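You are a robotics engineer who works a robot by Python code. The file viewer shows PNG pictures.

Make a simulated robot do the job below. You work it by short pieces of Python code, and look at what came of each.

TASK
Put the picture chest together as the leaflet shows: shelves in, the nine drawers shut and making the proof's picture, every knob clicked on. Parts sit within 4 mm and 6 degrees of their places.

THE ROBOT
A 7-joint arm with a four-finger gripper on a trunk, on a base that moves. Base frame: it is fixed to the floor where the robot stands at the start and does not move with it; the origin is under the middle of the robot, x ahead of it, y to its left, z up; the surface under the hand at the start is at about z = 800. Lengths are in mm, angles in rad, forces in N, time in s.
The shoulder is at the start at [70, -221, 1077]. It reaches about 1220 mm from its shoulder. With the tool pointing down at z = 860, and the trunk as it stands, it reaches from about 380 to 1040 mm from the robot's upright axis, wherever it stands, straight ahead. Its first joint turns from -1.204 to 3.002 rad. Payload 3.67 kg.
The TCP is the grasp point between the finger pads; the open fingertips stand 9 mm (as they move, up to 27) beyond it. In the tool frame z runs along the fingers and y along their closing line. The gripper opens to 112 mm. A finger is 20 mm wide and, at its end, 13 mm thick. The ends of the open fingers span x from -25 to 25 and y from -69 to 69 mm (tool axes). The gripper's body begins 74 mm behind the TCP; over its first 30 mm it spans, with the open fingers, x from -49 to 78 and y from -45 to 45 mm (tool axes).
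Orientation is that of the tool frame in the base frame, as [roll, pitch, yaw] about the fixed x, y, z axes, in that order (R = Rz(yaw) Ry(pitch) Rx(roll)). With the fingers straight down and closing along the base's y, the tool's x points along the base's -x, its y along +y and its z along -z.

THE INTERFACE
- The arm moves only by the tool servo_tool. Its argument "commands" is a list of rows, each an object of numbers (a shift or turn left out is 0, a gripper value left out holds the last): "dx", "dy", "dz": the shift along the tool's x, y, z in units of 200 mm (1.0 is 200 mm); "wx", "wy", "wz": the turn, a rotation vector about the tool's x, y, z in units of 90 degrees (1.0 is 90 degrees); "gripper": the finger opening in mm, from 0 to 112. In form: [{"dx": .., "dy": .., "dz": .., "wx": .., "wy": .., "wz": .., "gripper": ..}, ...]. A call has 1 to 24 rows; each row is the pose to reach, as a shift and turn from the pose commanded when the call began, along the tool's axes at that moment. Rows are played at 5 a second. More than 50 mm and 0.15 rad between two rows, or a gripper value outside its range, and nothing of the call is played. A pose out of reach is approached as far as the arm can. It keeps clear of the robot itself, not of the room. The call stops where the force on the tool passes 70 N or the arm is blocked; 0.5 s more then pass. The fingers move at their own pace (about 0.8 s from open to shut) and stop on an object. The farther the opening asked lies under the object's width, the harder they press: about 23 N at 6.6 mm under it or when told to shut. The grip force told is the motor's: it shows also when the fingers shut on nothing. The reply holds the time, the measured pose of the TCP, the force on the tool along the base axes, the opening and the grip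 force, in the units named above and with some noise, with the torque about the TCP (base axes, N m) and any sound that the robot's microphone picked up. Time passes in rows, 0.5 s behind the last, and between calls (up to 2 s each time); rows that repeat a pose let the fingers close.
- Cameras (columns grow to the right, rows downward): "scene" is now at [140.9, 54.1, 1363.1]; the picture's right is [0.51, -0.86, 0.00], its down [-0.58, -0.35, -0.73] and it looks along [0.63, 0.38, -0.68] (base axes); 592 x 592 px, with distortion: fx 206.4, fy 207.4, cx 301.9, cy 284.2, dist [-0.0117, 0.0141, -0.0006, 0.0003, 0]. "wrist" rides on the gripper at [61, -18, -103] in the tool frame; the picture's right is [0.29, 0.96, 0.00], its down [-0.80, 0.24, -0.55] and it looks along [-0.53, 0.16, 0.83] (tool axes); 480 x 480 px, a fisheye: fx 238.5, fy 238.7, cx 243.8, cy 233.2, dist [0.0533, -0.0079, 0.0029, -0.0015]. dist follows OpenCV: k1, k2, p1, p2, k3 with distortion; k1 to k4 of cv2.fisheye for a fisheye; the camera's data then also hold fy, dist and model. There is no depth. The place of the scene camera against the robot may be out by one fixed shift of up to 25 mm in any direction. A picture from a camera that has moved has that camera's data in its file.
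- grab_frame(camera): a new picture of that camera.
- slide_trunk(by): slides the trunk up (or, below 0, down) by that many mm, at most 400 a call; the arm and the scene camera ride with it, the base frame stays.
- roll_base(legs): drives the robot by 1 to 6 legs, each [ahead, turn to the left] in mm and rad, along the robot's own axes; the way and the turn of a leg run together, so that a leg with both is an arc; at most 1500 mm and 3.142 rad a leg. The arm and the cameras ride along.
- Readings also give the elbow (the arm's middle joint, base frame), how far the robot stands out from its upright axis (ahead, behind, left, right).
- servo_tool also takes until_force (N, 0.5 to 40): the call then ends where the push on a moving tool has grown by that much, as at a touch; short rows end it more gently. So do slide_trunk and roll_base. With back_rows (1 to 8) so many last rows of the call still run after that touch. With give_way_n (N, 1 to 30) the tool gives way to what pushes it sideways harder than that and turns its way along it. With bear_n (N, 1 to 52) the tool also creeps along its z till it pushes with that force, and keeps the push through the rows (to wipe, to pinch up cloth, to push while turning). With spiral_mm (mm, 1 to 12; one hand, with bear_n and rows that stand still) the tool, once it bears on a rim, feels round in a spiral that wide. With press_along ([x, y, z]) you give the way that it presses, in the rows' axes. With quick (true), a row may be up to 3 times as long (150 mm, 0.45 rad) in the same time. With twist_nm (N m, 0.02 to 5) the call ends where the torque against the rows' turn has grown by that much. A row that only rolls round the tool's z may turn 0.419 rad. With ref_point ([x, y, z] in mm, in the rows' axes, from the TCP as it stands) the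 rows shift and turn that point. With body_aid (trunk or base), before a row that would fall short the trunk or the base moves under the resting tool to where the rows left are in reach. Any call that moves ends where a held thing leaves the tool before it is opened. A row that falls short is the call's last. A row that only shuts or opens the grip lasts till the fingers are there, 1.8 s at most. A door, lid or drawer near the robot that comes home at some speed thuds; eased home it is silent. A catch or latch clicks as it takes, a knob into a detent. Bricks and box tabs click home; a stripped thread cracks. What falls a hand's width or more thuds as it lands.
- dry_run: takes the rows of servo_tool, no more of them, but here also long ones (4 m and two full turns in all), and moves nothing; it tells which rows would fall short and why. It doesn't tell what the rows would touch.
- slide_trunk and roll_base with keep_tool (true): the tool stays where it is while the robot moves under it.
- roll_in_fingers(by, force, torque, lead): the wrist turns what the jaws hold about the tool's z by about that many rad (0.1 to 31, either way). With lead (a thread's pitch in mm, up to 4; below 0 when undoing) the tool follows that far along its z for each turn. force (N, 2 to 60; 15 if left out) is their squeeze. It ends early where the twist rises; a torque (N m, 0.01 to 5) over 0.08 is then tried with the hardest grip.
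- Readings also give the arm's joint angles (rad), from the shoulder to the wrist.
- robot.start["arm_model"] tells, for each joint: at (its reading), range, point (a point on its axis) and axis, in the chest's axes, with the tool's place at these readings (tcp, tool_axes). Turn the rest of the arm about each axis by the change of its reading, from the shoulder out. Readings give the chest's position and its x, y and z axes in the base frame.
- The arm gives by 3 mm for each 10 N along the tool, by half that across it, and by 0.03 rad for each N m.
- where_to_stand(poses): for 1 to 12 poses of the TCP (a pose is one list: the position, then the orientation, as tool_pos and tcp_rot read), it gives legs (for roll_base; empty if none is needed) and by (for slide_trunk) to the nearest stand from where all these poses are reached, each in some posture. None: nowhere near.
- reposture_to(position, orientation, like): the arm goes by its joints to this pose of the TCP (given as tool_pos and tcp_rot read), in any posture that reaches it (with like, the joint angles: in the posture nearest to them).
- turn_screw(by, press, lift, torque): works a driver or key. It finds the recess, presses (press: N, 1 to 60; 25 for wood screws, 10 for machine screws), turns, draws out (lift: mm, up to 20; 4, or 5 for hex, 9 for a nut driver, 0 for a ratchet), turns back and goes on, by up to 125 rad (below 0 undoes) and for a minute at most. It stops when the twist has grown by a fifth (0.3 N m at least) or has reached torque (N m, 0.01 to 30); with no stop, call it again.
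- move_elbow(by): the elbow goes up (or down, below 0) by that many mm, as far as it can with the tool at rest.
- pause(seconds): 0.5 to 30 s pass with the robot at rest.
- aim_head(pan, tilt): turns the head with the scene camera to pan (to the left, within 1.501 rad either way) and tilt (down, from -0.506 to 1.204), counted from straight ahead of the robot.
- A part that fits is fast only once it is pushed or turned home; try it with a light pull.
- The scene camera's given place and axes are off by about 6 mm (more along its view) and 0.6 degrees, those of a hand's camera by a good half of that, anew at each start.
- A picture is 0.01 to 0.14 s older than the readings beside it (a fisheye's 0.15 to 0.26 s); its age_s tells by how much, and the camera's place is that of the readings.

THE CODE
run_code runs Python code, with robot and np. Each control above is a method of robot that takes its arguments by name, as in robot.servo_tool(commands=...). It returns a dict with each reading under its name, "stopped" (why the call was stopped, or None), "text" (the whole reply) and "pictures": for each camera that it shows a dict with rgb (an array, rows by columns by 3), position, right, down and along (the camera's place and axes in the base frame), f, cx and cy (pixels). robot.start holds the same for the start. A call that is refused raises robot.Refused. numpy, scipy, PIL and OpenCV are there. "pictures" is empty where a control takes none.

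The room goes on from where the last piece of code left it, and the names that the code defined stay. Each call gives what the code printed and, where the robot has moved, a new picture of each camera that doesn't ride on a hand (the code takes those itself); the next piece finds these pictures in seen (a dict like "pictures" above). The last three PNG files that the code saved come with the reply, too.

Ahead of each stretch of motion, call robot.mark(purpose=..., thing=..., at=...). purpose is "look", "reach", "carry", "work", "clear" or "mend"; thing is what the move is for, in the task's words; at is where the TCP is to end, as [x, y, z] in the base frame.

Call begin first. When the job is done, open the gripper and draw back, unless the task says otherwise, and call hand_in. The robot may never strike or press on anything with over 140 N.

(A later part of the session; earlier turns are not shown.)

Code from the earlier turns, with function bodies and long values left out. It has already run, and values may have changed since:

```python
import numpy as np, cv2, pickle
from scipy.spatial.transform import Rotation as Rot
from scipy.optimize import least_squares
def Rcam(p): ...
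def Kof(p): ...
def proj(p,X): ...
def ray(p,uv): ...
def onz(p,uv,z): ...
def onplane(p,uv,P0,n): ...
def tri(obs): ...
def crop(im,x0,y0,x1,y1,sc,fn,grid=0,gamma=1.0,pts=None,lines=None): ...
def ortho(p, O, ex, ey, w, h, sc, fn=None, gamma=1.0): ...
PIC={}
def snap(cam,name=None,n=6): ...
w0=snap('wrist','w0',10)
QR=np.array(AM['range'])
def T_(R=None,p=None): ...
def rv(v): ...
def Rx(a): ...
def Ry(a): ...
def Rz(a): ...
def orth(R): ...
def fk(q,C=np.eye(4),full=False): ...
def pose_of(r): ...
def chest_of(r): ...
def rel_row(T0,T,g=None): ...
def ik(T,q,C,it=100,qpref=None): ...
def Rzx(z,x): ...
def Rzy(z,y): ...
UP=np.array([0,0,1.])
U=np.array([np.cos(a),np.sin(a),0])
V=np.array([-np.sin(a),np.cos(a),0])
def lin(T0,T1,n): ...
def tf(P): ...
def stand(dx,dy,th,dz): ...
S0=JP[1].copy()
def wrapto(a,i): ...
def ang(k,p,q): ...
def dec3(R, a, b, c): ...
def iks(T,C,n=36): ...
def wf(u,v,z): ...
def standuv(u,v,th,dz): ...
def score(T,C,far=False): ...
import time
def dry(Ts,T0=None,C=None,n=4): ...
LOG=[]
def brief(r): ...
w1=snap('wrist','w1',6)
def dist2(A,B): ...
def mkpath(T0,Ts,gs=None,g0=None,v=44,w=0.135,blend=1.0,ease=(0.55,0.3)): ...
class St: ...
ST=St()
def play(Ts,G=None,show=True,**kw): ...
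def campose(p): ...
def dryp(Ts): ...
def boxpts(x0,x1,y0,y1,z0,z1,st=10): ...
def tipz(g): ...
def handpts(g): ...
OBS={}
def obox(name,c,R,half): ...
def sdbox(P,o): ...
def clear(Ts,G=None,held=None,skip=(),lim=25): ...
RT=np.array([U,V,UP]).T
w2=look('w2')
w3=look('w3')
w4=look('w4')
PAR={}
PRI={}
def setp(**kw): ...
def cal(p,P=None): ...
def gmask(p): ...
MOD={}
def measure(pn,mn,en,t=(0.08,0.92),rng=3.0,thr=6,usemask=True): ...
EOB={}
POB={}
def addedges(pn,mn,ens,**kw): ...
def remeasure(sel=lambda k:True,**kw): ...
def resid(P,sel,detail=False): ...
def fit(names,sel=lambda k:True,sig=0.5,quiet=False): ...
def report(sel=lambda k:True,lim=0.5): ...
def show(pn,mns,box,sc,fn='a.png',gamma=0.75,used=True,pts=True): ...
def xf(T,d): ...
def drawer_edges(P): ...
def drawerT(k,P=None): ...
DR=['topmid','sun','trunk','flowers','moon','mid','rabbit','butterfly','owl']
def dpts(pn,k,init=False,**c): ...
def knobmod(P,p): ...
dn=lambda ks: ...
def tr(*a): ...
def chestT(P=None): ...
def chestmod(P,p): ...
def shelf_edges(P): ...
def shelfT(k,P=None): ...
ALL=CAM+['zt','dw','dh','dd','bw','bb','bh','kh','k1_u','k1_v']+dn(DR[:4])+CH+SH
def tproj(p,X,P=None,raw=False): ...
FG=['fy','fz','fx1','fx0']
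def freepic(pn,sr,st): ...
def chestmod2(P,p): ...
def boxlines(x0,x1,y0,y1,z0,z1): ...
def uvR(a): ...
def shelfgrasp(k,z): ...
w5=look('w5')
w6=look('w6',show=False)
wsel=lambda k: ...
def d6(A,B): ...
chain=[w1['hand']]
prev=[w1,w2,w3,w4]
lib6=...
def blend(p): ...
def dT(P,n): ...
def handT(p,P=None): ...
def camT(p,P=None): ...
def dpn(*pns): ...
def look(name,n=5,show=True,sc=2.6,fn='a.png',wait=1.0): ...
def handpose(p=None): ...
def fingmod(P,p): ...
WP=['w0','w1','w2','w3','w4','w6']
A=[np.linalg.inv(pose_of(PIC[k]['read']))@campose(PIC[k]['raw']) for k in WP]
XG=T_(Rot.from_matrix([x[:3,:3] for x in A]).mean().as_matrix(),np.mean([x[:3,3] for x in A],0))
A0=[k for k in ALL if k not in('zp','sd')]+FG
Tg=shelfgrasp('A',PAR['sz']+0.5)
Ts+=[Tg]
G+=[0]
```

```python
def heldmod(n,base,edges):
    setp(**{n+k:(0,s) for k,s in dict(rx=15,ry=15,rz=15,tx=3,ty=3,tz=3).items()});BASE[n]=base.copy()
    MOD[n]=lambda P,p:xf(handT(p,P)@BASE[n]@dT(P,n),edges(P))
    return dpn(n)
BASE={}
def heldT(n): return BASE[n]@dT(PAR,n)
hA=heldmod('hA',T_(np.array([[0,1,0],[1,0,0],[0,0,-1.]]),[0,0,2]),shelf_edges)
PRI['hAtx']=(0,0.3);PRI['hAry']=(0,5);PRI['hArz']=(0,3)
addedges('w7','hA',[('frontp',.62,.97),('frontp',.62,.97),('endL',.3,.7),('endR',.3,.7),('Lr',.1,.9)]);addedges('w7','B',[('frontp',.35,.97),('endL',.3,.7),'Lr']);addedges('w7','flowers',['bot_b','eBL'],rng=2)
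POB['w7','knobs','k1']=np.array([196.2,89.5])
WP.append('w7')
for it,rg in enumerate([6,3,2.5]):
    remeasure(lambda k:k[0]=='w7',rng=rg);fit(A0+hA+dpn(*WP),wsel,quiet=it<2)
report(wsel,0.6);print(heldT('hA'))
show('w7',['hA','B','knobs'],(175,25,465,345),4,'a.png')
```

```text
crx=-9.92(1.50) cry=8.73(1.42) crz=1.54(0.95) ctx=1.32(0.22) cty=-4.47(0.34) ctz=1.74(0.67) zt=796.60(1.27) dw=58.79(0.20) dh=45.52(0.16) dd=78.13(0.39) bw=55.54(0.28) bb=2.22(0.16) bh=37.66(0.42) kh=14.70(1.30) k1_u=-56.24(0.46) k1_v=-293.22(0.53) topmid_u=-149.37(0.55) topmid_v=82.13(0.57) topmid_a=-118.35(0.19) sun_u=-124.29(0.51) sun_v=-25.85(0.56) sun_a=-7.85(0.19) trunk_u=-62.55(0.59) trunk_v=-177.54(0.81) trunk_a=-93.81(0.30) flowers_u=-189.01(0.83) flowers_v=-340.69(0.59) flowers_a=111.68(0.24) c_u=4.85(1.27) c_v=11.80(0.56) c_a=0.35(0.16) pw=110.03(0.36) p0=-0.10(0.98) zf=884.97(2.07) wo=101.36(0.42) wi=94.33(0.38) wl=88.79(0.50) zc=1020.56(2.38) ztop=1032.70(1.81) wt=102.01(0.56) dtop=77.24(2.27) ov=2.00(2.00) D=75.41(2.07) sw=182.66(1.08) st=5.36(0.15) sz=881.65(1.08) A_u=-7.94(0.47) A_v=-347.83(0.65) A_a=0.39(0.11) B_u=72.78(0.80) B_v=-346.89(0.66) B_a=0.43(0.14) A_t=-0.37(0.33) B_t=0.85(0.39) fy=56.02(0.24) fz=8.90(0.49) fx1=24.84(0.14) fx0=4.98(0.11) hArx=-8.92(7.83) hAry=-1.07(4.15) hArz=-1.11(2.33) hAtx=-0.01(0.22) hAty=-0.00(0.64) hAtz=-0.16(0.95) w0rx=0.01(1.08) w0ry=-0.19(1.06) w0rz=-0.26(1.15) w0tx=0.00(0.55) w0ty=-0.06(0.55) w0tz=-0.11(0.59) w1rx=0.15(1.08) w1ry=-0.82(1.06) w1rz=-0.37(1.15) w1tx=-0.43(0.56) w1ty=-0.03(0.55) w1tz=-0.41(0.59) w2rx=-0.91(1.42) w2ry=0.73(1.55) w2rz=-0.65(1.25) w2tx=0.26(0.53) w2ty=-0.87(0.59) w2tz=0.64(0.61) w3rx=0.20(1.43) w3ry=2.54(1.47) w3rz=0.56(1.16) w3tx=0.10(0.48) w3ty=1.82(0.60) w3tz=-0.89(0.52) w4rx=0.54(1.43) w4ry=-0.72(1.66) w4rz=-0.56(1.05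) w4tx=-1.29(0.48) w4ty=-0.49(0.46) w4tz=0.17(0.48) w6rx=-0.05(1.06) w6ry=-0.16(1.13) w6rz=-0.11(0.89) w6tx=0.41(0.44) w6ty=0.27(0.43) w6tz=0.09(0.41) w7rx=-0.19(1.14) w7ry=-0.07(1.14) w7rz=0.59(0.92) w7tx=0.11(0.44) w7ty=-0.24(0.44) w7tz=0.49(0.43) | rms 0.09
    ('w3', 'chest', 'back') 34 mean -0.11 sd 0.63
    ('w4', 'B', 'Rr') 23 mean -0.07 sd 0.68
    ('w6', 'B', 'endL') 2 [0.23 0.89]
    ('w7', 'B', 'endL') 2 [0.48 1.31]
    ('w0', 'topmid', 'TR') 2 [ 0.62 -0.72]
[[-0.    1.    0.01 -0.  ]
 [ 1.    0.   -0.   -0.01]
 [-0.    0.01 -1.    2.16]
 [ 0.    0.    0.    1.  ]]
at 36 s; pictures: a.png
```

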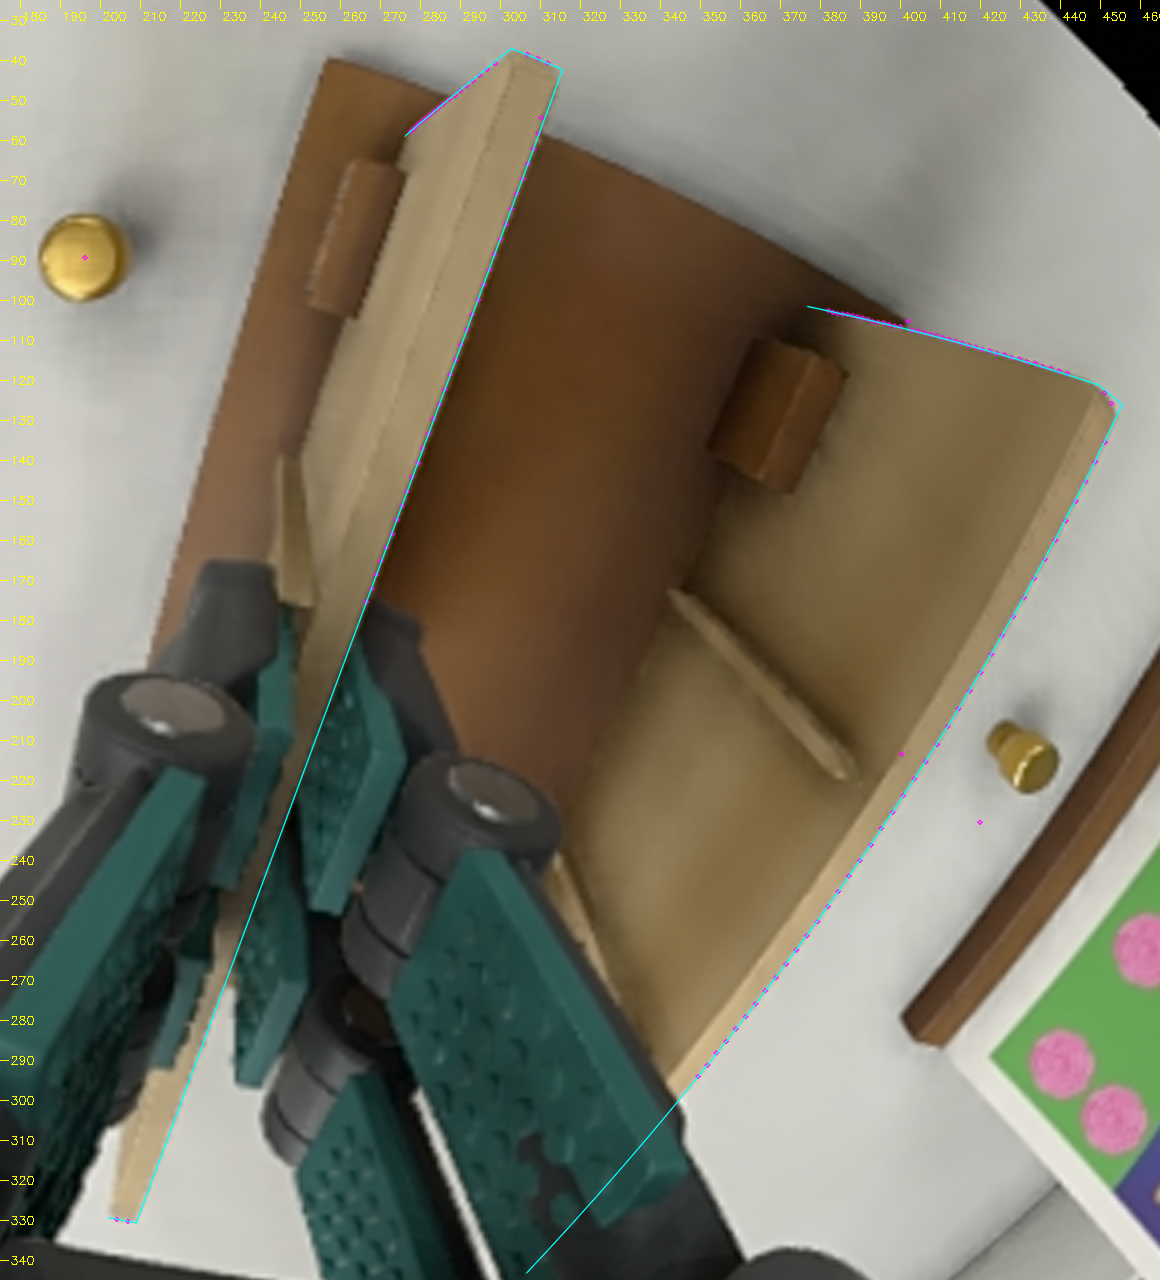

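```python
for nm,pn,uv in [('floor','w3',(208.5,226.3)),('g1lo','w3',(204.5,251.5)),('g1hi','w3',(203.5,258.3)),('g2lo','w3',(198.5,289)),('g2hi','w3',(197,297.5)),('floor','w2',(238,221.3)),('g1lo','w2',(237.5,237)),('g1hi','w2',(237.5,240.5)),('g2lo','w2',(237,258)),('g2hi','w2',(237,262.3)),('ceil','w2',(236.5,285.5))]:
    print(nm,(np.linalg.inv(chestT())@np.r_[onplane(cal(PIC[pn]),uv,chestT()[:3,3],chestT()[:3,0]),1])[:3])
def upd_obs():
    Cc=chestT();R=Cc[:3,:3];P=lambda d,s,z:(Cc@[d,s,z,1])[:3];zt=PAR['zt']
    obox('table',wf(50,0,zt-50),RT,[340,660,50]);obox('chest',P(40,0,915),R,[43,106,PAR['ztop']-915]);obox('plinth',P(58,0,838),R,[58,112,40])
    for k in DR:
        if k in OBS and k+'_u' in PAR:
            T=drawerT(k);obox(k,T[:3,3]-[0,0,40],T[:3,:3],[23+7,23,40]);obox(k+'_peg',T[:3,3]+[0,0,4],T[:3,:3],[3,3,5])
    for k in 'AB':
        if 'shelf'+k in OBS: T=shelfT(k);obox('shelf'+k,T[:3,3]-[0,0,40],T[:3,:3],[5,93,40])
    obox('rack',wf(33,-348,zt+3),RT,[62,100,4])
OBS.pop('shelfA');upd_obs()
def cpose(d,s,z,R=None):
    Cc=chestT();return T_(Cc[:3,:3]@(np.eye(3) if R is None else R),(Cc@[d,s,z,1])[:3])
Rsh=np.array([[0,-1,0],[0,0,-1],[1,0,0.]]).T   # tool x=-V, y=-Z, z=U
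PAR['g1']=930.;PAR['g2']=977.5
Tpre=cpose(-22-78,0,PAR['g1'],Rsh)
R1=ST.cmd[:3,:3]
def pr(phi,psi): return rv(-V*np.radians(phi))@R1@Rz(np.radians(psi))
T0=ST.cmd.copy()
WPs=[T_(R1,T0[:3,3]+[0,0,45]),T_(pr(12,-25),wf(-15,-325,985)),T_(pr(30,-60),wf(-40,-265,1030)),T_(pr(52,-100),wf(-70,-190,1040)),T_(pr(72,-140),wf(-95,-100,1010)),T_(pr(86,-170),wf(-108,-20,965)),Tpre]
Ts,G=mkpath(T0,WPs,v=[18,35,40,40,40,35,22])
SHELFPTS=boxpts(-92,92,-8,3,2,79,9)
print(len(Ts),dryp(Ts));print(clear(Ts,held=SHELFPTS,lim=40))
C=chest_of(ST.r);q=np.array(ST.r['joint angles'])
for t in Ts[::3]+[Ts[-1]]:
    q,e=ik(t,q,C);print(q,round(e),tf(fk(q,C,True)[1][3]))
```

```text
floor [  0.   -92.13 880.21]
g1lo [ -0.   -91.93 921.62]
g1hi [ -0.   -91.84 931.39]
g2lo [  0.   -92.14 970.16]
g2hi [ -0.   -92.37 979.66]
floor [ -0.    91.81 877.19]
g1lo [ -0.    91.67 921.76]
g1hi [  0.    91.81 930.5 ]
g2lo [ -0.    91.72 969.62]
g2hi [ -0.    91.86 978.12]
ceil [   0.     91.91 1018.76]
31 would fall short: row 15, 16, 17, 18, 19, 20, 21 (row 15: joint 4 at its end (1 is at the shoulder); short by 4.0 mm and 0.017 rad; another posture of the arm reaches the last pose; with body_aid the robot looks for a place from which the rows are in reach)
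[(-1.3, 'held', 'chest', 21), (9.3, 'held', 'rack', 0), (10.3, 'body', 'topmid', 30), (16.3, 'held', 'table', 0), (16.6, 'body', 'sun', 30), (17.9, 'links', 'sun', 30), (18.9, 'links', 'sun_peg', 30), (21.5, 'links', 'topmid', 30), (26.6, 'body', 'topmid_peg', 30), (35.9, 'held', 'trunk_peg', 19), (38.5, 'tips', 'sun_peg', 30), (38.8, 'held', 'trunk', 5)]
[ 2.01  1.48  0.63  1.8   1.48  1.07 -1.08] 0 [-394.44 -514.79 1347.08]
[ 1.91  1.58  0.87  1.89  1.41  1.18 -1.18] 0 [-434.26 -525.67 1331.93]
[ 1.82  1.67  1.04  2.04  1.27  1.14 -1.45] 0 [-481.56 -534.22 1322.59]
[ 1.74  1.74  1.13  2.2   1.07  1.06 -1.65] 0 [-514.91 -537.79 1321.69]
[ 1.64  1.77  1.18  2.33  0.81  0.97 -1.79] 0 [-535.36 -539.17 1327.21]
[ 1.52  1.77  1.19  2.44  0.42  0.92 -1.84] 0 [-535.21 -539.42 1335.9 ]
[ 1.43  1.71  1.12  2.51 -0.01  0.99 -1.87] 2 [-504.93 -537.43 1335.79]
[ 1.39  1.56  0.96  2.51 -0.41  1.2  -1.98] 20 [-433.18 -524.84 1318.58]
[ 1.33  1.32  0.83  2.49 -0.67  1.5  -2.18] 0 [-327.92 -484.16 1285.52]
[ 1.07  1.13  0.98  2.39 -0.86  1.7  -2.52] 0 [-270.95 -433.99 1209.37]
[ 0.96  1.04  1.06  2.29 -0.93  1.74 -2.69] 0 [-256.34 -405.83 1165.22]
[ 0.94  1.05  1.09  2.29 -0.94  1.73 -2.7 ] 0 [-260.58 -407.86 1162.67]
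at 36 s; pictures: scene
```

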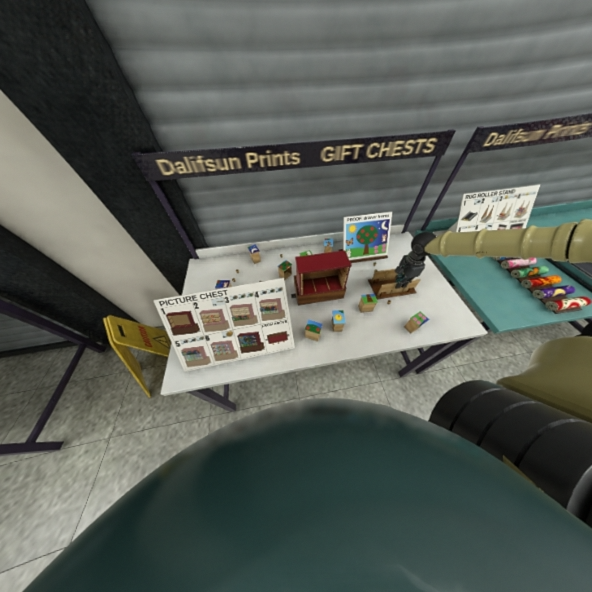

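```python
lib7=r'''
from scipy.interpolate import BSpline
R0d=Rzx(-UP,-U)
def to6(T,near=0.):
    z=T[:3,2];x=np.cross(-UP,z);n=np.linalg.norm(x);s=x/(n+1e-12)*np.arctan2(n,-z[2])
    M=(rv(s)@R0d).T@T[:3,:3];ps=np.arctan2(M[1,0],M[0,0]);ps=near+(ps-near+np.pi)%(2*np.pi)-np.pi
    return np.r_[T[:3,3],s[:2],ps]
def R6(X):
    X=np.atleast_2d(X);return (Rot.from_rotvec(np.c_[X[:,3:5],np.zeros(len(X))])*Rot.from_matrix(R0d)*Rot.from_rotvec(X[:,5:6]*UP)).as_matrix()
def from6(x): return T_(R6(x)[0],x[:3])
def spheres(g):
    tz=tipz(g);h=g/2;S=[(0,0,-221,57),(0,0,-170,40),(0,0,-110,52),(62,-17,-108,27),(45,-10,-135,22)]
    for x in(-15,15):
        for s in(-1,1):S+=[(x,s*(h+40)/2,-48,19),(x,s*(h+10),tz-40,16),(x,s*(h+6),tz-10,14)]
    return np.array(S,float)
def shoulder(): return (chest_of(ST.r)@np.r_[S0,1])[:3]
def transit(x0,x1,g=60,held=None,skip=(),margin=28,d0=None,d1=None,K=7,zup=60,init=None,dmin=410):
    S=spheres(g)
    if held is not None:S=np.r_[S,np.c_[held,np.full(len(held),3.)]]
    ob=[o for k,o in OBS.items() if k not in skip];Oc=np.array([o[0] for o in ob]);OR=np.array([o[1] for o in ob]);Oh=np.array([o[2] for o in ob])
    kn=np.r_[[0]*3,np.linspace(0,1,K-2),[1]*3];t=np.linspace(0,1,36);B=BSpline.design_matrix(t,kn,3).toarray()
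    gre=np.array([kn[i+1:i+4].mean() for i in range(K)]);sh=shoulder();W=np.array([1,1,1,320,320,320.])
    X0=x0+gre[:,None]*(x1-x0);X0[1:-1,2]+=zup
    if init is not None:X0[1:-1,:3]+=init
    def f(y):
        Cp=X0.copy();Cp[1:-1]+=y.reshape(-1,6)/W;X=B@Cp;R=R6(X)
        P=np.einsum('nij,sj->nsi',R,S[:,:3])+X[:,None,:3]
        q=np.abs(np.einsum('nsoi,oij->nsoj',P[:,:,None,:]-Oc,OR))-Oh
        d=np.linalg.norm(np.maximum(q,0),axis=3)+np.minimum(q.max(3),0)-S[None,:,None,3]
        pen=np.sqrt((np.maximum(margin-d,0)**2).sum(2)+1e-9)
        wd=np.linalg.norm(P[:,0]-sh,axis=1);D=np.diff(X*W,axis=0)
        r=[D.ravel()*0.5,np.diff(D,axis=0).ravel()*3,pen.ravel()*1.5,np.maximum(dmin-wd,0)*3,np.maximum(wd-985,0)*2]
        for dd,v in((d0,Cp[1]-Cp[0]),(d1,Cp[-1]-Cp[-2])):
            if dd is not None:
                v=v*W;dd=np.r_[dd,0,0,0];r.append((v-dd*max(v@dd,10))*0.8)
        return np.concatenate(r)
    s=least_squares(f,np.zeros((K-2)*6),max_nfev=40,x_scale=20,diff_step=None)
    Cp=X0.copy();Cp[1:-1]+=s.x.reshape(-1,6)/W
    return [from6(x) for x in (B@Cp)[1:]]
def armsim(Ts,q=None,every=3):
    C=chest_of(ST.r);q=np.array(ST.r['joint angles']) if q is None else q;Q=[];best=(1e9,)
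    for i,t in enumerate(Ts):
        q,e=ik(t,q,C,it=12);Q.append(q);P=fk(q,C,True)[1];F=P[3]+np.linspace(0,0.9,14)[:,None]*(P[5]-P[3])
        for on,o in OBS.items():
            d=sdbox(F,o).min()-55
            if d<best[0]:best=(round(d),on,i)
    Q=np.array(Q);print(' sim margins',np.minimum(Q-QR[:,0],QR[:,1]-Q).min(0),'end',Q[-1],'elbow',tf(P[3]),'forearm',best)
    return Q
def check(Ts,G=None,held=None,skip=(),lim=20,dry=True):
    print(len(Ts),'rows; zmax %.0f;'%max(t[2,3] for t in Ts),clear(Ts,G,held,skip,lim));armsim(Ts)
    if dry:print(' ',dryp(Ts))
'''
open('lib7.py','w').write(lib7);exec(lib7)
PAR['g1']=926.3;PAR['g2']=974.4;PAR['zf']=879.
Tpre=cpose(-22-78,0,PAR['g1']+2,Rsh)
T0=ST.cmd.copy();Tl=T_(T0[:3,:3],T0[:3,3]+[0,0,35])
SH_S=np.array([[x,0,z] for x in(-92,-60,-30,0,30,60,92) for z in(4,40,79)],float)
t0=time.time()
tr_=transit(to6(Tl,1.57),to6(Tpre,-1.57),g=6,held=SH_S,d0=UP,margin=26,init=-60*U);print(time.time()-t0)
Ts,G=mkpath(T0,[Tl]+tr_,v=[18]+[40]*len(tr_),blend=0.6,ease=(0.5,0.25))
check(Ts,held=SHELFPTS)
for t in Ts[::3]:x=to6(t);print(tf(x[:3]),np.degrees(x[3:]))
```

```text
17.283037900924683
30 rows; zmax 992; [(8.4, 'held', 'rack', 0), (8.6, 'body', 'topmid', 29), (15.4, 'held', 'table', 0), (15.6, 'body', 'sun', 29), (16.2, 'links', 'sun', 29), (17.3, 'links', 'sun_peg', 29), (18.0, 'held', 'chest', 29)]
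 sim margins [0.74 0.64 1.63 0.06 1.34 0.19 0.37] end [ 1.09  0.99  0.9   2.29 -0.89  1.81 -2.63] elbow [-222.97 -386.83 1184.49] forearm (103, 'table', 29)
  every row is in reach
[  -8.17 -347.72  891.04] [ 0.   -0.   89.62]
[ -18.1  -338.05  935.86] [ 4.37 -4.74 79.5 ]
[ -37.2  -319.29  955.98] [ 12.76 -13.84  59.92]
[ -56.07 -298.97  971.47] [ 21.04 -22.92  40.29]
[ -74.27 -276.34  983.34] [ 29.11 -31.88  20.54]
[ -91.29 -250.58  990.62] [ 36.89 -40.64   0.61]
[-106.24 -217.7   992.15] [ 44.07 -48.92 -19.69]
[-117.55 -169.43  986.05] [ 49.98 -56.28 -40.56]
[-121.05  -99.25  969.58] [ 54.03 -62.29 -62.02]
[-105.35  -15.38  940.1 ] [ 56.83 -67.52 -83.66]
at 36 s; pictures: scene
```

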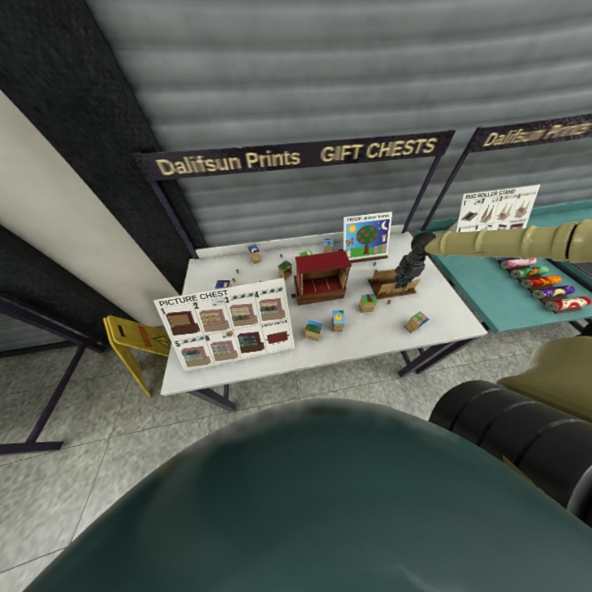

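```python
robot.mark(purpose='carry',thing='shelf',at=Tpre[:3,3].tolist())
r=play(Ts,G);w8=look('w8',wait=2.0)
```

```text
{'clock': 44.3, 'stopped': None, 'force': [-0.5, -0.1, -0.2], 'moment': [-0.01, 0.04, -0.01], 'grip_width': 5.4, 'grip_force': 21.3} 
  uvz [-95.5   10.55 926.1 ] q [2.951, 2.213, -0.738, 2.285, -1.148, 1.161, -3.011] elbow [-519.84 -417.75 1015.9 ]
   joints allow a turn about the tool's z of : [6.109, 0.0]
w8 hand [-96.05  10.22 926.39] hand-cmd [-0.9  -0.97 -1.91  0.83  0.78 -3.18] F [0.4, 0.7, -0.6] g 5.4
at 46 s; pictures: scene, a.png
```

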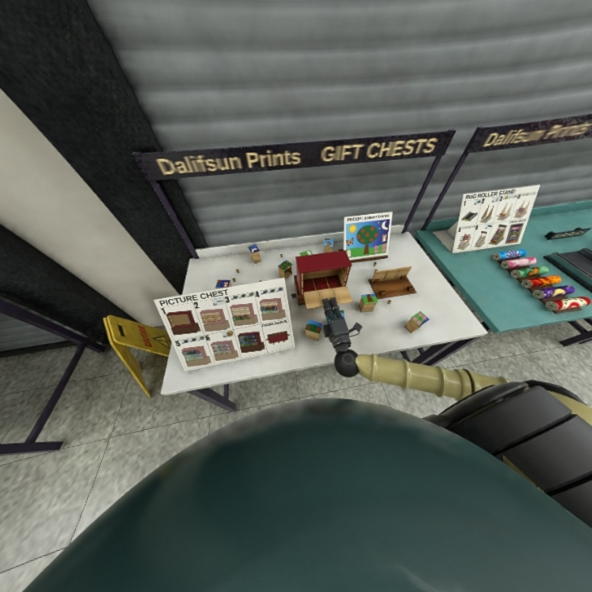

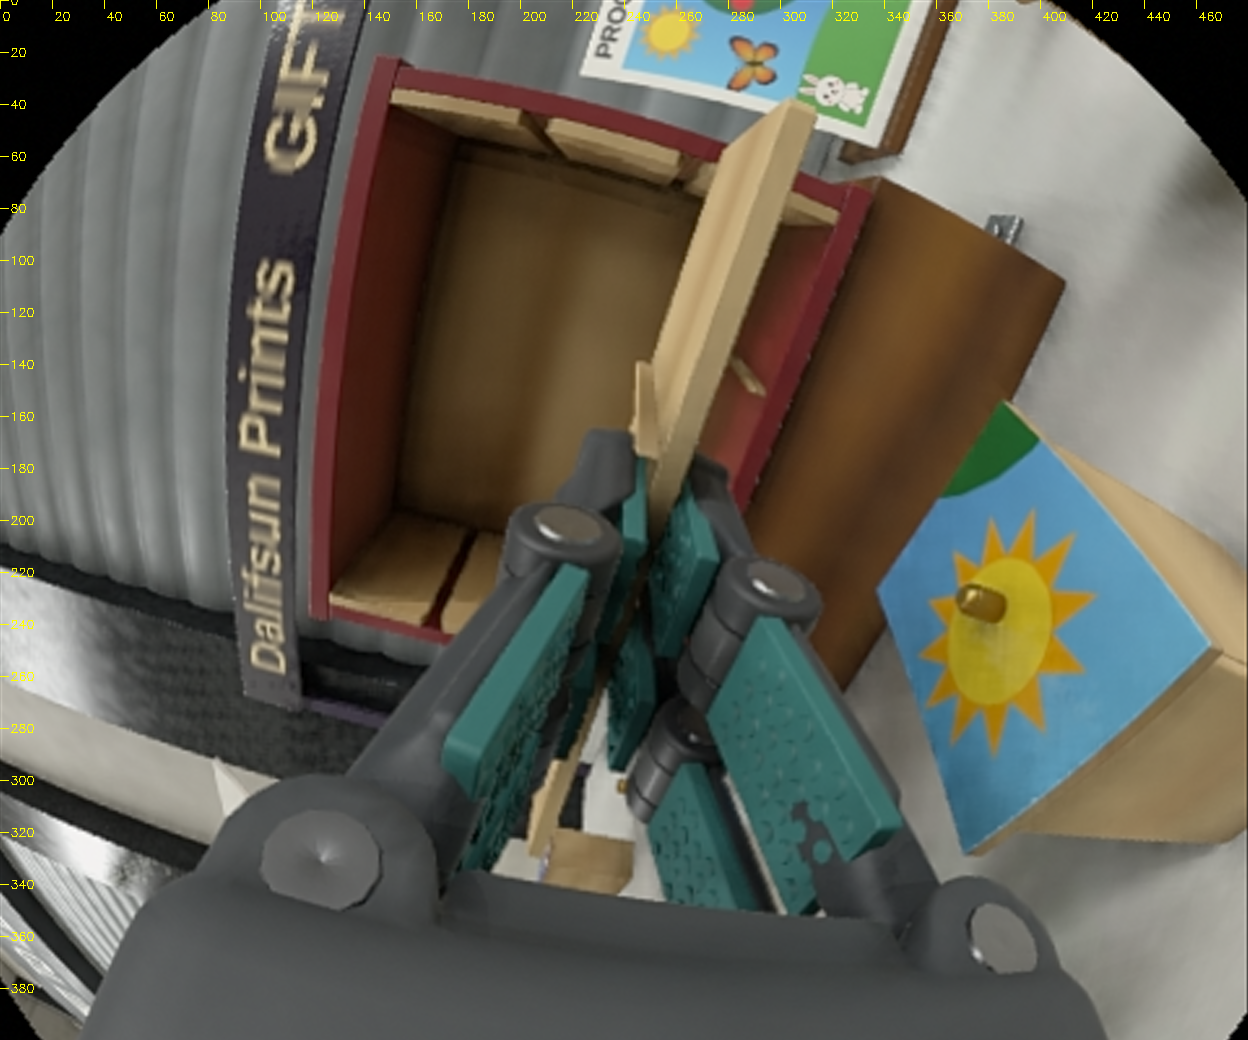

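```python
addedges('w8','chest',[('pl_bot',.02,.25),'plR',('pl_top',.05,.45),('floor',.05,.45),('outR',.45,.95),('inR',.5,.95),('outL',.62,.95),('inL',.62,.95),'topF','ceil','ceilB',('linL',.65,.95),('linR',.45,.95)])
show('w8',['chest'],(110,10,420,260),4.8,'a.png',pts=False)
crop(w8['rgb'],135,15,345,105,7,'b.png',10,0.7)
crop(w8['rgb'],112,185,202,255,12,'c.png',10,0.7)
```

```text
at 46 s; pictures: a.png, b.png, c.png
```

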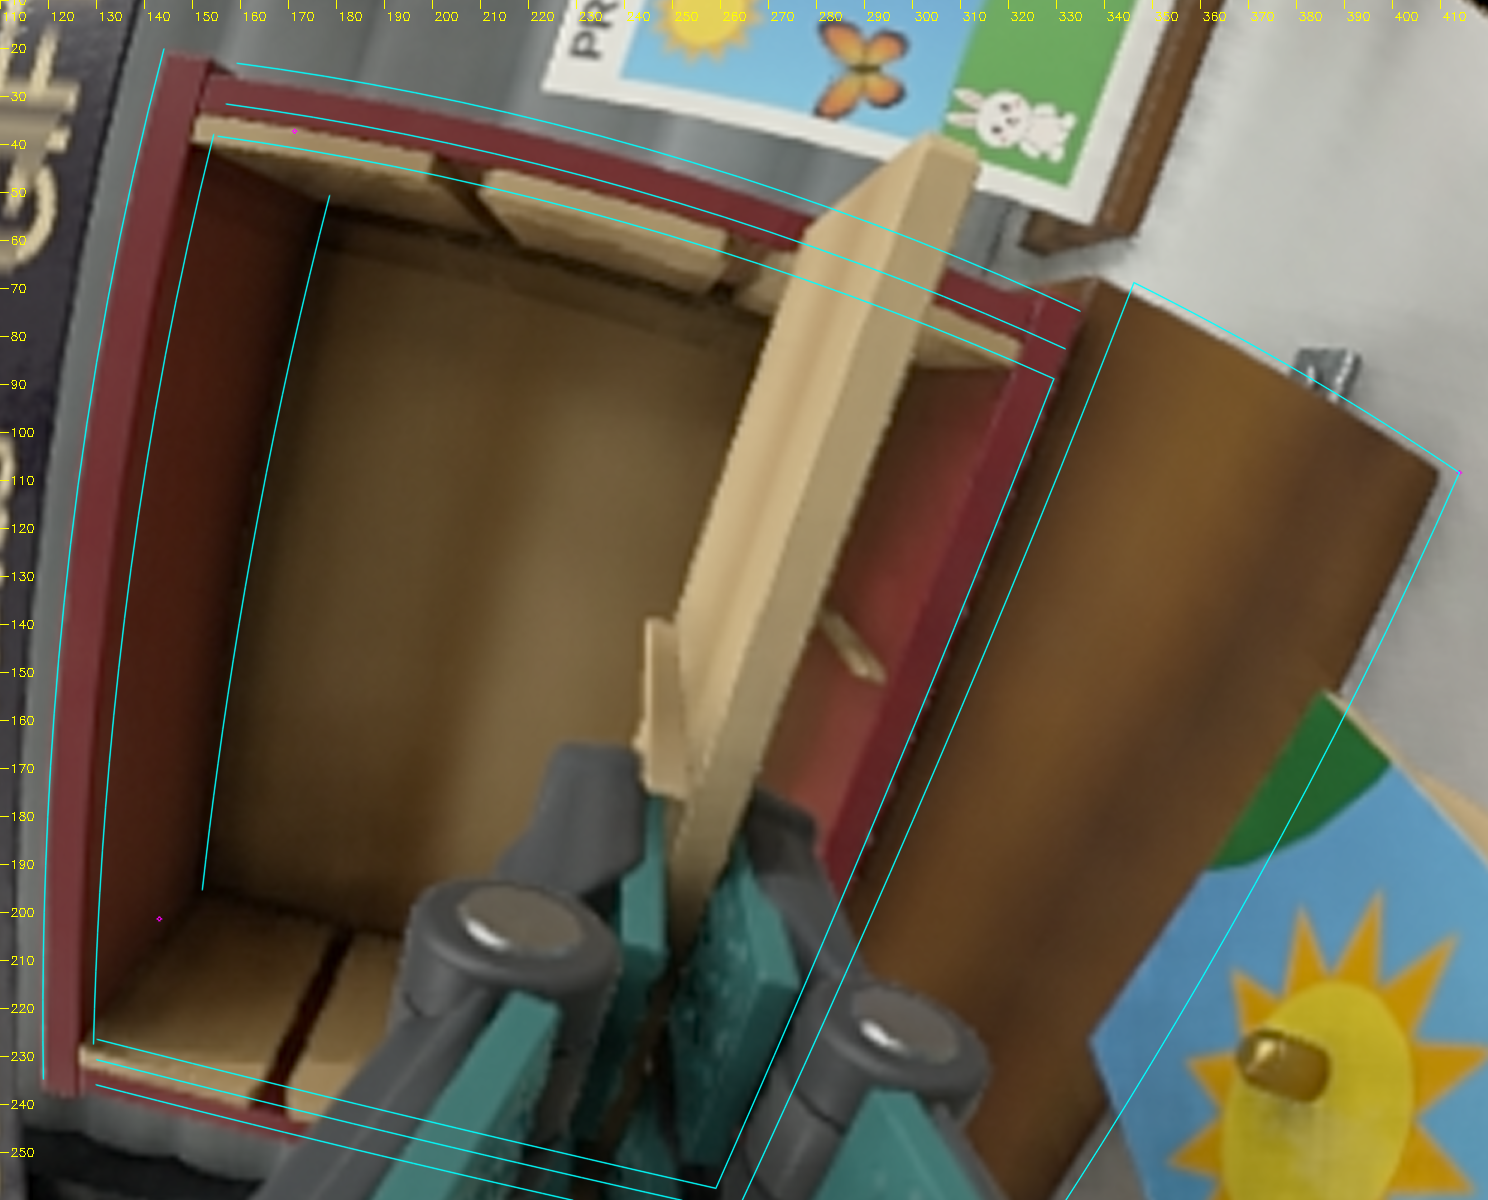

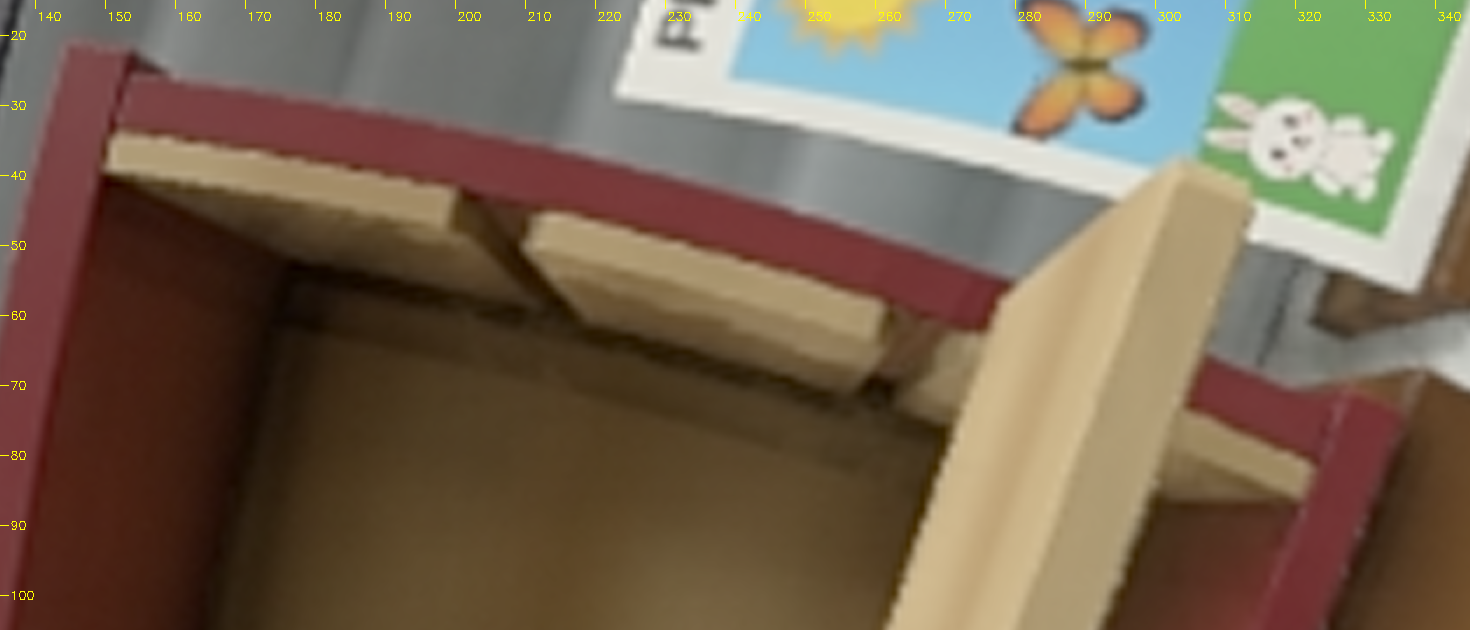

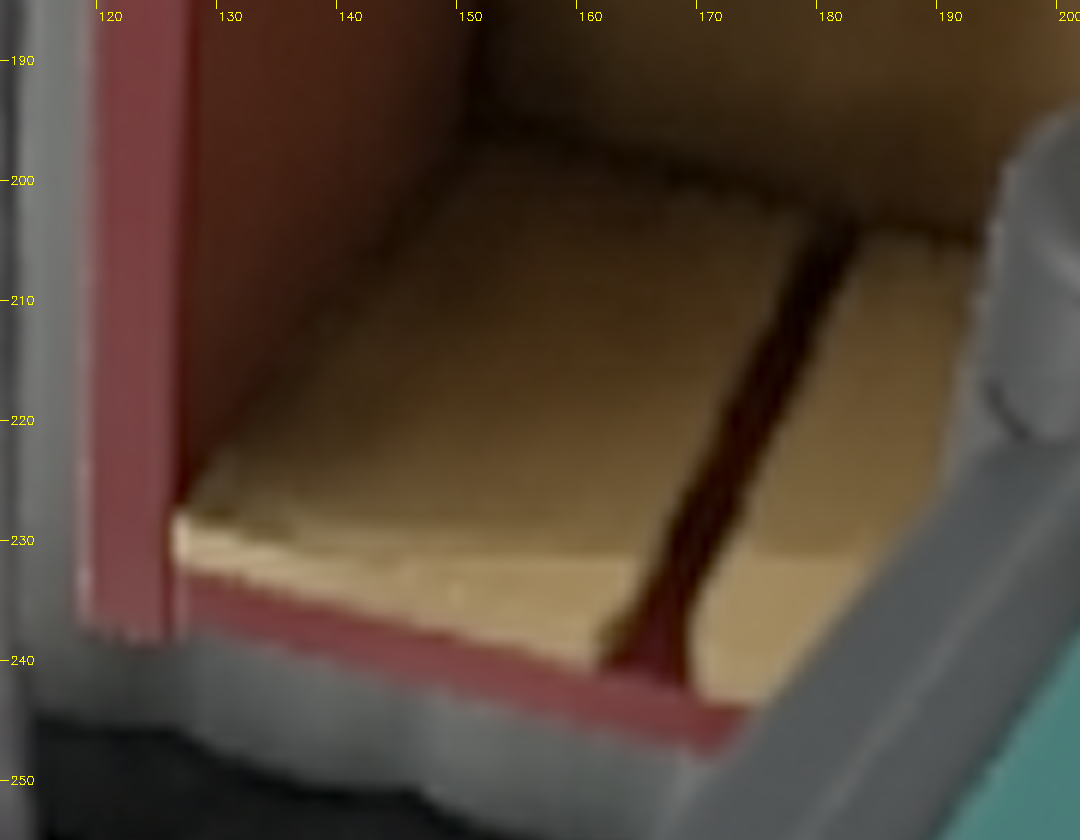

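```python
def chestmod3(P,p):
    e=chestmod2(P,p)
    for n in 'LR':
        for k in('g1lo','g1hi','g2lo','g2hi'):e[k+n+'i'],e[k+n+'o']=e[k+n]
        e['f'+n+'o'],e['c'+n+'o']=e['in'+n];e['f'+n+'i'],e['c'+n+'i']=e['lin'+n];e['pT'+n]=e['pl'+n][1]
    e['tFR'],e['tFL']=e['topF'];return e
MOD['chest']=chestmod3
def cpts(pn,**d):
    for k,uv in d.items():POB[pn,'chest',k]=np.array(uv,float)
cpts('w8',cRo=(151.2,34),cRi=(149.7,39.5),g2hiRo=(200.3,41.8),g2hiRi=(198.8,47.3),g2loRo=(211.3,45.2),g2loRi=(209.8,50.5),g1hiRo=(261.7,58),g1hiRi=(259.7,63.5),fRo=(322.7,81.3),fRi=(320.3,86.5),
  cLo=(126.5,231.7),g2hiLo=(161.5,240.2),g2loLo=(169.7,242.7),tFL=(118.7,237.3),tFR=(143.7,21.3),pBR=(409.7,108.7),pTR=(338.3,67.7))
cpts('w3',fRo=(206.7,226.3),fRi=(211,226.5),g1loRo=(202.5,251.3),g1hiRo=(201.3,258.2),g2loRo=(196.3,289),g2hiRo=(194.7,297.3),pTR=(194.7,223.5))
cpts('w2',fLo=(239.7,221.5),g2hiLo=(238.7,262.5),cLo=(238.5,286))
dpts('w8','sun',BR=(385.5,153.7),TR=(337,226.7),TL=(370.5,328),BL=(465,247))
WP.append('w8');setp(ov=(0,1.5),gm=(4.5,1),p0=(0,1.5))
A1=A0+['zp','g1','g2','gm']
EOB.pop(('w8','chest','ceilB'));EOB.pop(('w8','chest','pl_top'))
fit(A1+hA+dpn(*WP),wsel,sig=1.5,quiet=True)
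addedges('w8','sun',['top','right','left','bot']);addedges('w8','hA',[('frontp',.62,.97),('endL',.3,.7),('Lr',.1,.9)])
for it,rg in enumerate([3,2]):
    remeasure(wsel,rng=rg);fit(A1+hA+dpn(*WP),wsel,quiet=it<1)
report(wsel,0.6)
show('w8',['chest','sun','hA'],(110,10,480,340),4,'a.png',pts=False)
print((XG@dT(PAR,'c'))[:3,3])
```

```text
crx=-10.52(1.03) cry=6.50(1.02) crz=1.02(0.80) ctx=1.69(0.17) cty=-4.32(0.27) ctz=0.83(0.50) zt=799.66(0.75) dw=58.45(0.16) dh=45.32(0.13) dd=77.51(0.32) bw=55.15(0.23) bb=2.24(0.16) bh=37.39(0.40) kh=13.27(1.09) k1_u=-56.37(0.44) k1_v=-292.87(0.49) topmid_u=-149.67(0.43) topmid_v=82.00(0.44) topmid_a=-118.34(0.18) sun_u=-124.76(0.41) sun_v=-25.29(0.43) sun_a=-7.96(0.11) trunk_u=-63.28(0.46) trunk_v=-176.36(0.60) trunk_a=-93.82(0.29) flowers_u=-188.02(0.73) flowers_v=-339.82(0.52) flowers_a=111.60(0.23) c_u=0.40(0.55) c_v=11.97(0.40) c_a=0.43(0.11) pw=109.30(0.26) p0=-3.55(0.39) zf=886.59(0.64) wo=99.75(0.24) wi=92.96(0.21) wl=88.39(0.22) zc=1023.47(0.54) ztop=1031.80(0.59) wt=102.36(0.28) dtop=83.67(0.56) ov=0.40(0.30) D=79.33(0.42) sw=182.74(1.03) st=5.26(0.14) sz=882.57(0.93) A_u=-8.03(0.46) A_v=-347.50(0.63) A_a=0.33(0.10) B_u=72.64(0.76) B_v=-346.64(0.62) B_a=0.41(0.14) A_t=-0.15(0.31) B_t=0.86(0.38) fy=56.24(0.22) fz=8.55(0.40) fx1=24.97(0.13) fx0=5.01(0.11) zp=877.98(0.68) g1=932.41(0.60) g2=979.49(0.55) gm=4.43(0.12) hArx=-11.92(7.38) hAry=-1.44(3.99) hArz=-1.87(2.16) hAtx=-0.03(0.20) hAty=0.44(0.60) hAtz=0.58(0.83) w0rx=-0.05(1.06) w0ry=-0.34(1.05) w0rz=-0.39(1.15) w0tx=-0.16(0.54) w0ty=0.09(0.53) w0tz=-0.19(0.57) w1rx=0.07(1.06) w1ry=-0.96(1.05) w1rz=-0.48(1.15) w1tx=-0.58(0.54) w1ty=0.12(0.53) w1tz=-0.50(0.57) w2rx=-1.49(1.24) w2ry=-0.06(1.45) w2rz=-0.98(1.12) w2tx=0.39(0.48) w2ty=-0.53(0.48) w2tz=1.26(0.46) w3rx=0.24(1.24)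 w3ry=2.54(1.36) w3rz=-0.17(1.03) w3tx=0.02(0.42) w3ty=2.82(0.45) w3tz=-1.45(0.42) w4rx=0.35(1.42) w4ry=-0.57(1.64) w4rz=-0.24(1.04) w4tx=-1.11(0.48) w4ty=-0.49(0.45) w4tz=0.09(0.46) w6rx=-0.00(1.06) w6ry=-0.00(1.13) w6rz=-0.18(0.89) w6tx=0.47(0.43) w6ty=0.21(0.41) w6tz=-0.02(0.40) w7rx=0.09(1.13) w7ry=-0.02(1.14) w7rz=0.41(0.91) w7tx=0.11(0.43) w7ty=-0.39(0.43) w7tz=0.27(0.40) w8rx=0.07(1.03) w8ry=0.25(1.04) w8rz=0.76(0.85) w8tx=0.81(0.48) w8ty=0.53(0.53) w8tz=-0.25(0.48) | rms 0.11
    ('w6', 'B', 'endL') 2 [0.27 0.98]
    ('w7', 'B', 'endL') 2 [0.53 1.38]
    ('w8', 'chest', 'linL') 19 mean 0.30 sd 0.58
    ('w3', 'topmid', 'TR') 2 [-0.57 -0.68]
    ('w0', 'topmid', 'TR') 2 [ 0.69 -0.74]
    ('w8', 'chest', 'fRi') 2 [0.82 0.23]
    ('w8', 'chest', 'pBR') 2 [ 0.87 -0.39]
    ('w8', 'sun', 'TL') 2 [0.16 1.11]
[ 64.46 -18.18 -98.04]
at 46 s; pictures: a.png
```

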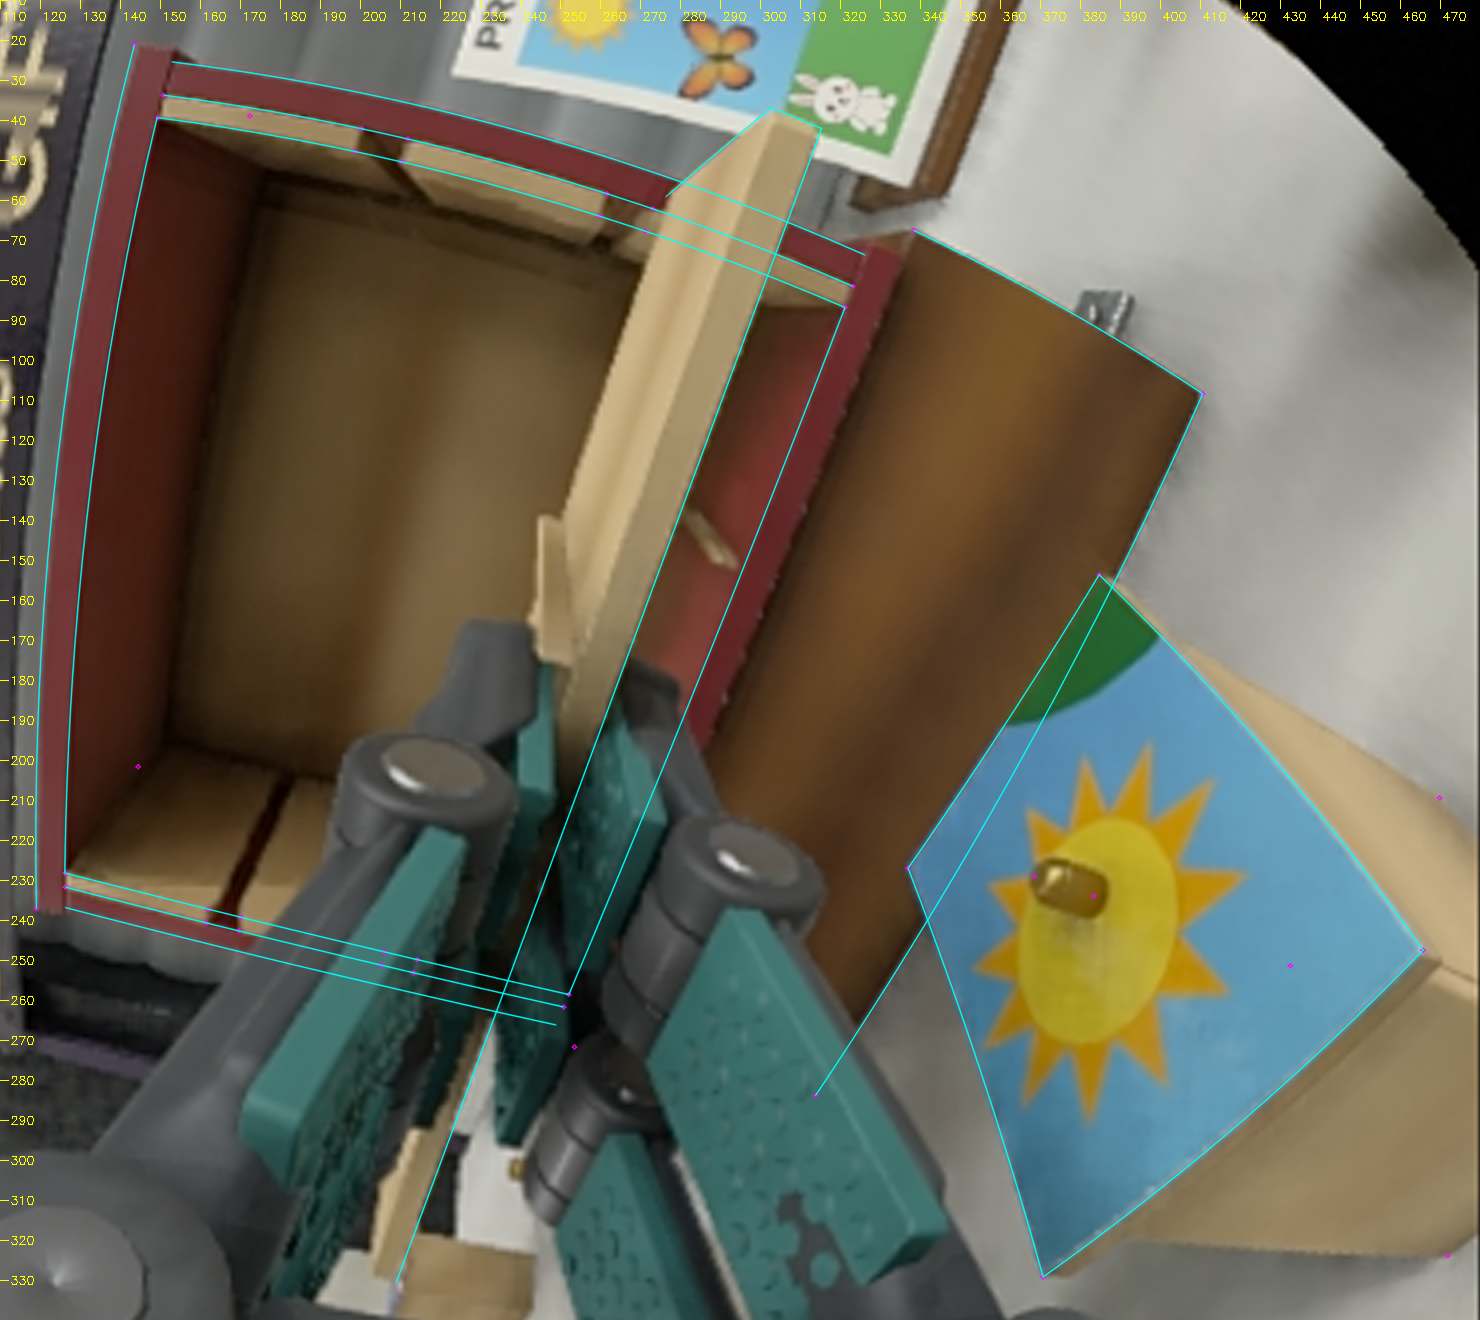

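```python
def rel(T):
    D=np.linalg.inv(chestT())@T;return D
def shelf_in_chest(H,hn):
    S=rel(H@heldT(hn));w=PAR['sw']/2
    return [(S@[0,y,z,1])[:3] for z in(0,-PAR['sd']) for y in(w,-w)]
print(np.array(shelf_in_chest(handT(w8),'hA')))
Rs=np.array([[0,0,-1],[0,-1,0],[-1,0,0.]]).T  # shelf x (plain side) down, z toward the front
def shelf_hand(d,z,hn,s=0): return cpose(d,s,z,Rs)@np.linalg.inv(heldT(hn))
print(np.linalg.det(Rs),d6(handT(w8),shelf_hand(-93,PAR['g1'],'hA')))
ST.cmd=handT(w8)
Ta=shelf_hand(-83,PAR['g1'],'hA');Tb=shelf_hand(2,PAR['g1'],'hA')
print(dryp(lin(ST.cmd,Ta,2)+lin(Ta,Tb,10)))
print(LOG[-1]['text'],LOG[-2]['text'])
```

```text
[[-94.64 -93.66 925.58]
 [-95.94  89.07 926.21]
 [-18.64 -93.12 925.42]
 [-19.94  89.61 926.05]]
1.0 [ 2.27  2.32  6.51 -3.45 -2.16 -7.1 ]
would fall short: row 2, 3, 4, 5, 6, 7, 8, 9, 10, 11, 12 (row 2: joint 1, 7 at its end (1 is at the shoulder); short by 9.0 mm and 0.017 rad; another posture of the arm reaches the last pose; with body_aid the robot looks for a place from which the rows are in reach)
clock: 44.3
tool_pos: [404.6, 221.4, 926.1]
tcp_rot: [-1.572, -0.002, -0.877]
force: [-0.5, -0.1, -0.2]
moment: [-0.01, 0.04, -0.01]
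grip_width: 5.4
grip_force: 21.3
joint angles: [2.951, 2.213, -0.738, 2.285, -1.148, 1.161, -3.011]
elbow: [349.6, -379.0, 1015.9]
joints allow a turn about the tool's z of: [6.109, 0.0]
trunk travel left (down, up): [-795.0, 45.0]
robot x, y, heading: [-148.2, -0.3, 0.856]
stands out: [556.0, 280.0, 300.0, 717.0]
chest position: [-145.7, 0.8, 1346.6]
chest axes: [[0.6515, 0.7587, 0.0], [-0.7587, 0.6515, 0.0006], [0.0005, -0.0004, 1.0]]
head pan, tilt: [-0.349, 0.901] clock: 40.2
tool_pos: [584.2, 17.8, 987.7]
tcp_rot: [2.931, 0.872, -2.673]
force: [0.7, 0.2, -1.1]
moment: [0.01, 0.01, -0.01]
grip_width: 5.4
grip_force: 21.5
joint angles: [2.155, 2.152, 0.639, 2.368, 0.487, 0.771, -2.21]
elbow: [268.1, -538.4, 1172.5]
joints allow a turn about the tool's z of: [5.76, -3.142]
trunk travel left (down, up): [-795.0, 45.0]
robot x, y, heading: [-148.3, -0.3, 0.856]
stands out: [528.0, 280.0, 300.0, 762.0]
chest position: [-145.1, -0.4, 1345.9]
chest axes: [[0.6516, 0.7586, -0.0001], [-0.7586, 0.6516, 0.0007], [0.0006, -0.0004, 1.0]]
head pan, tilt: [-0.349, 0.901]
at 46 s; pictures: scene
```

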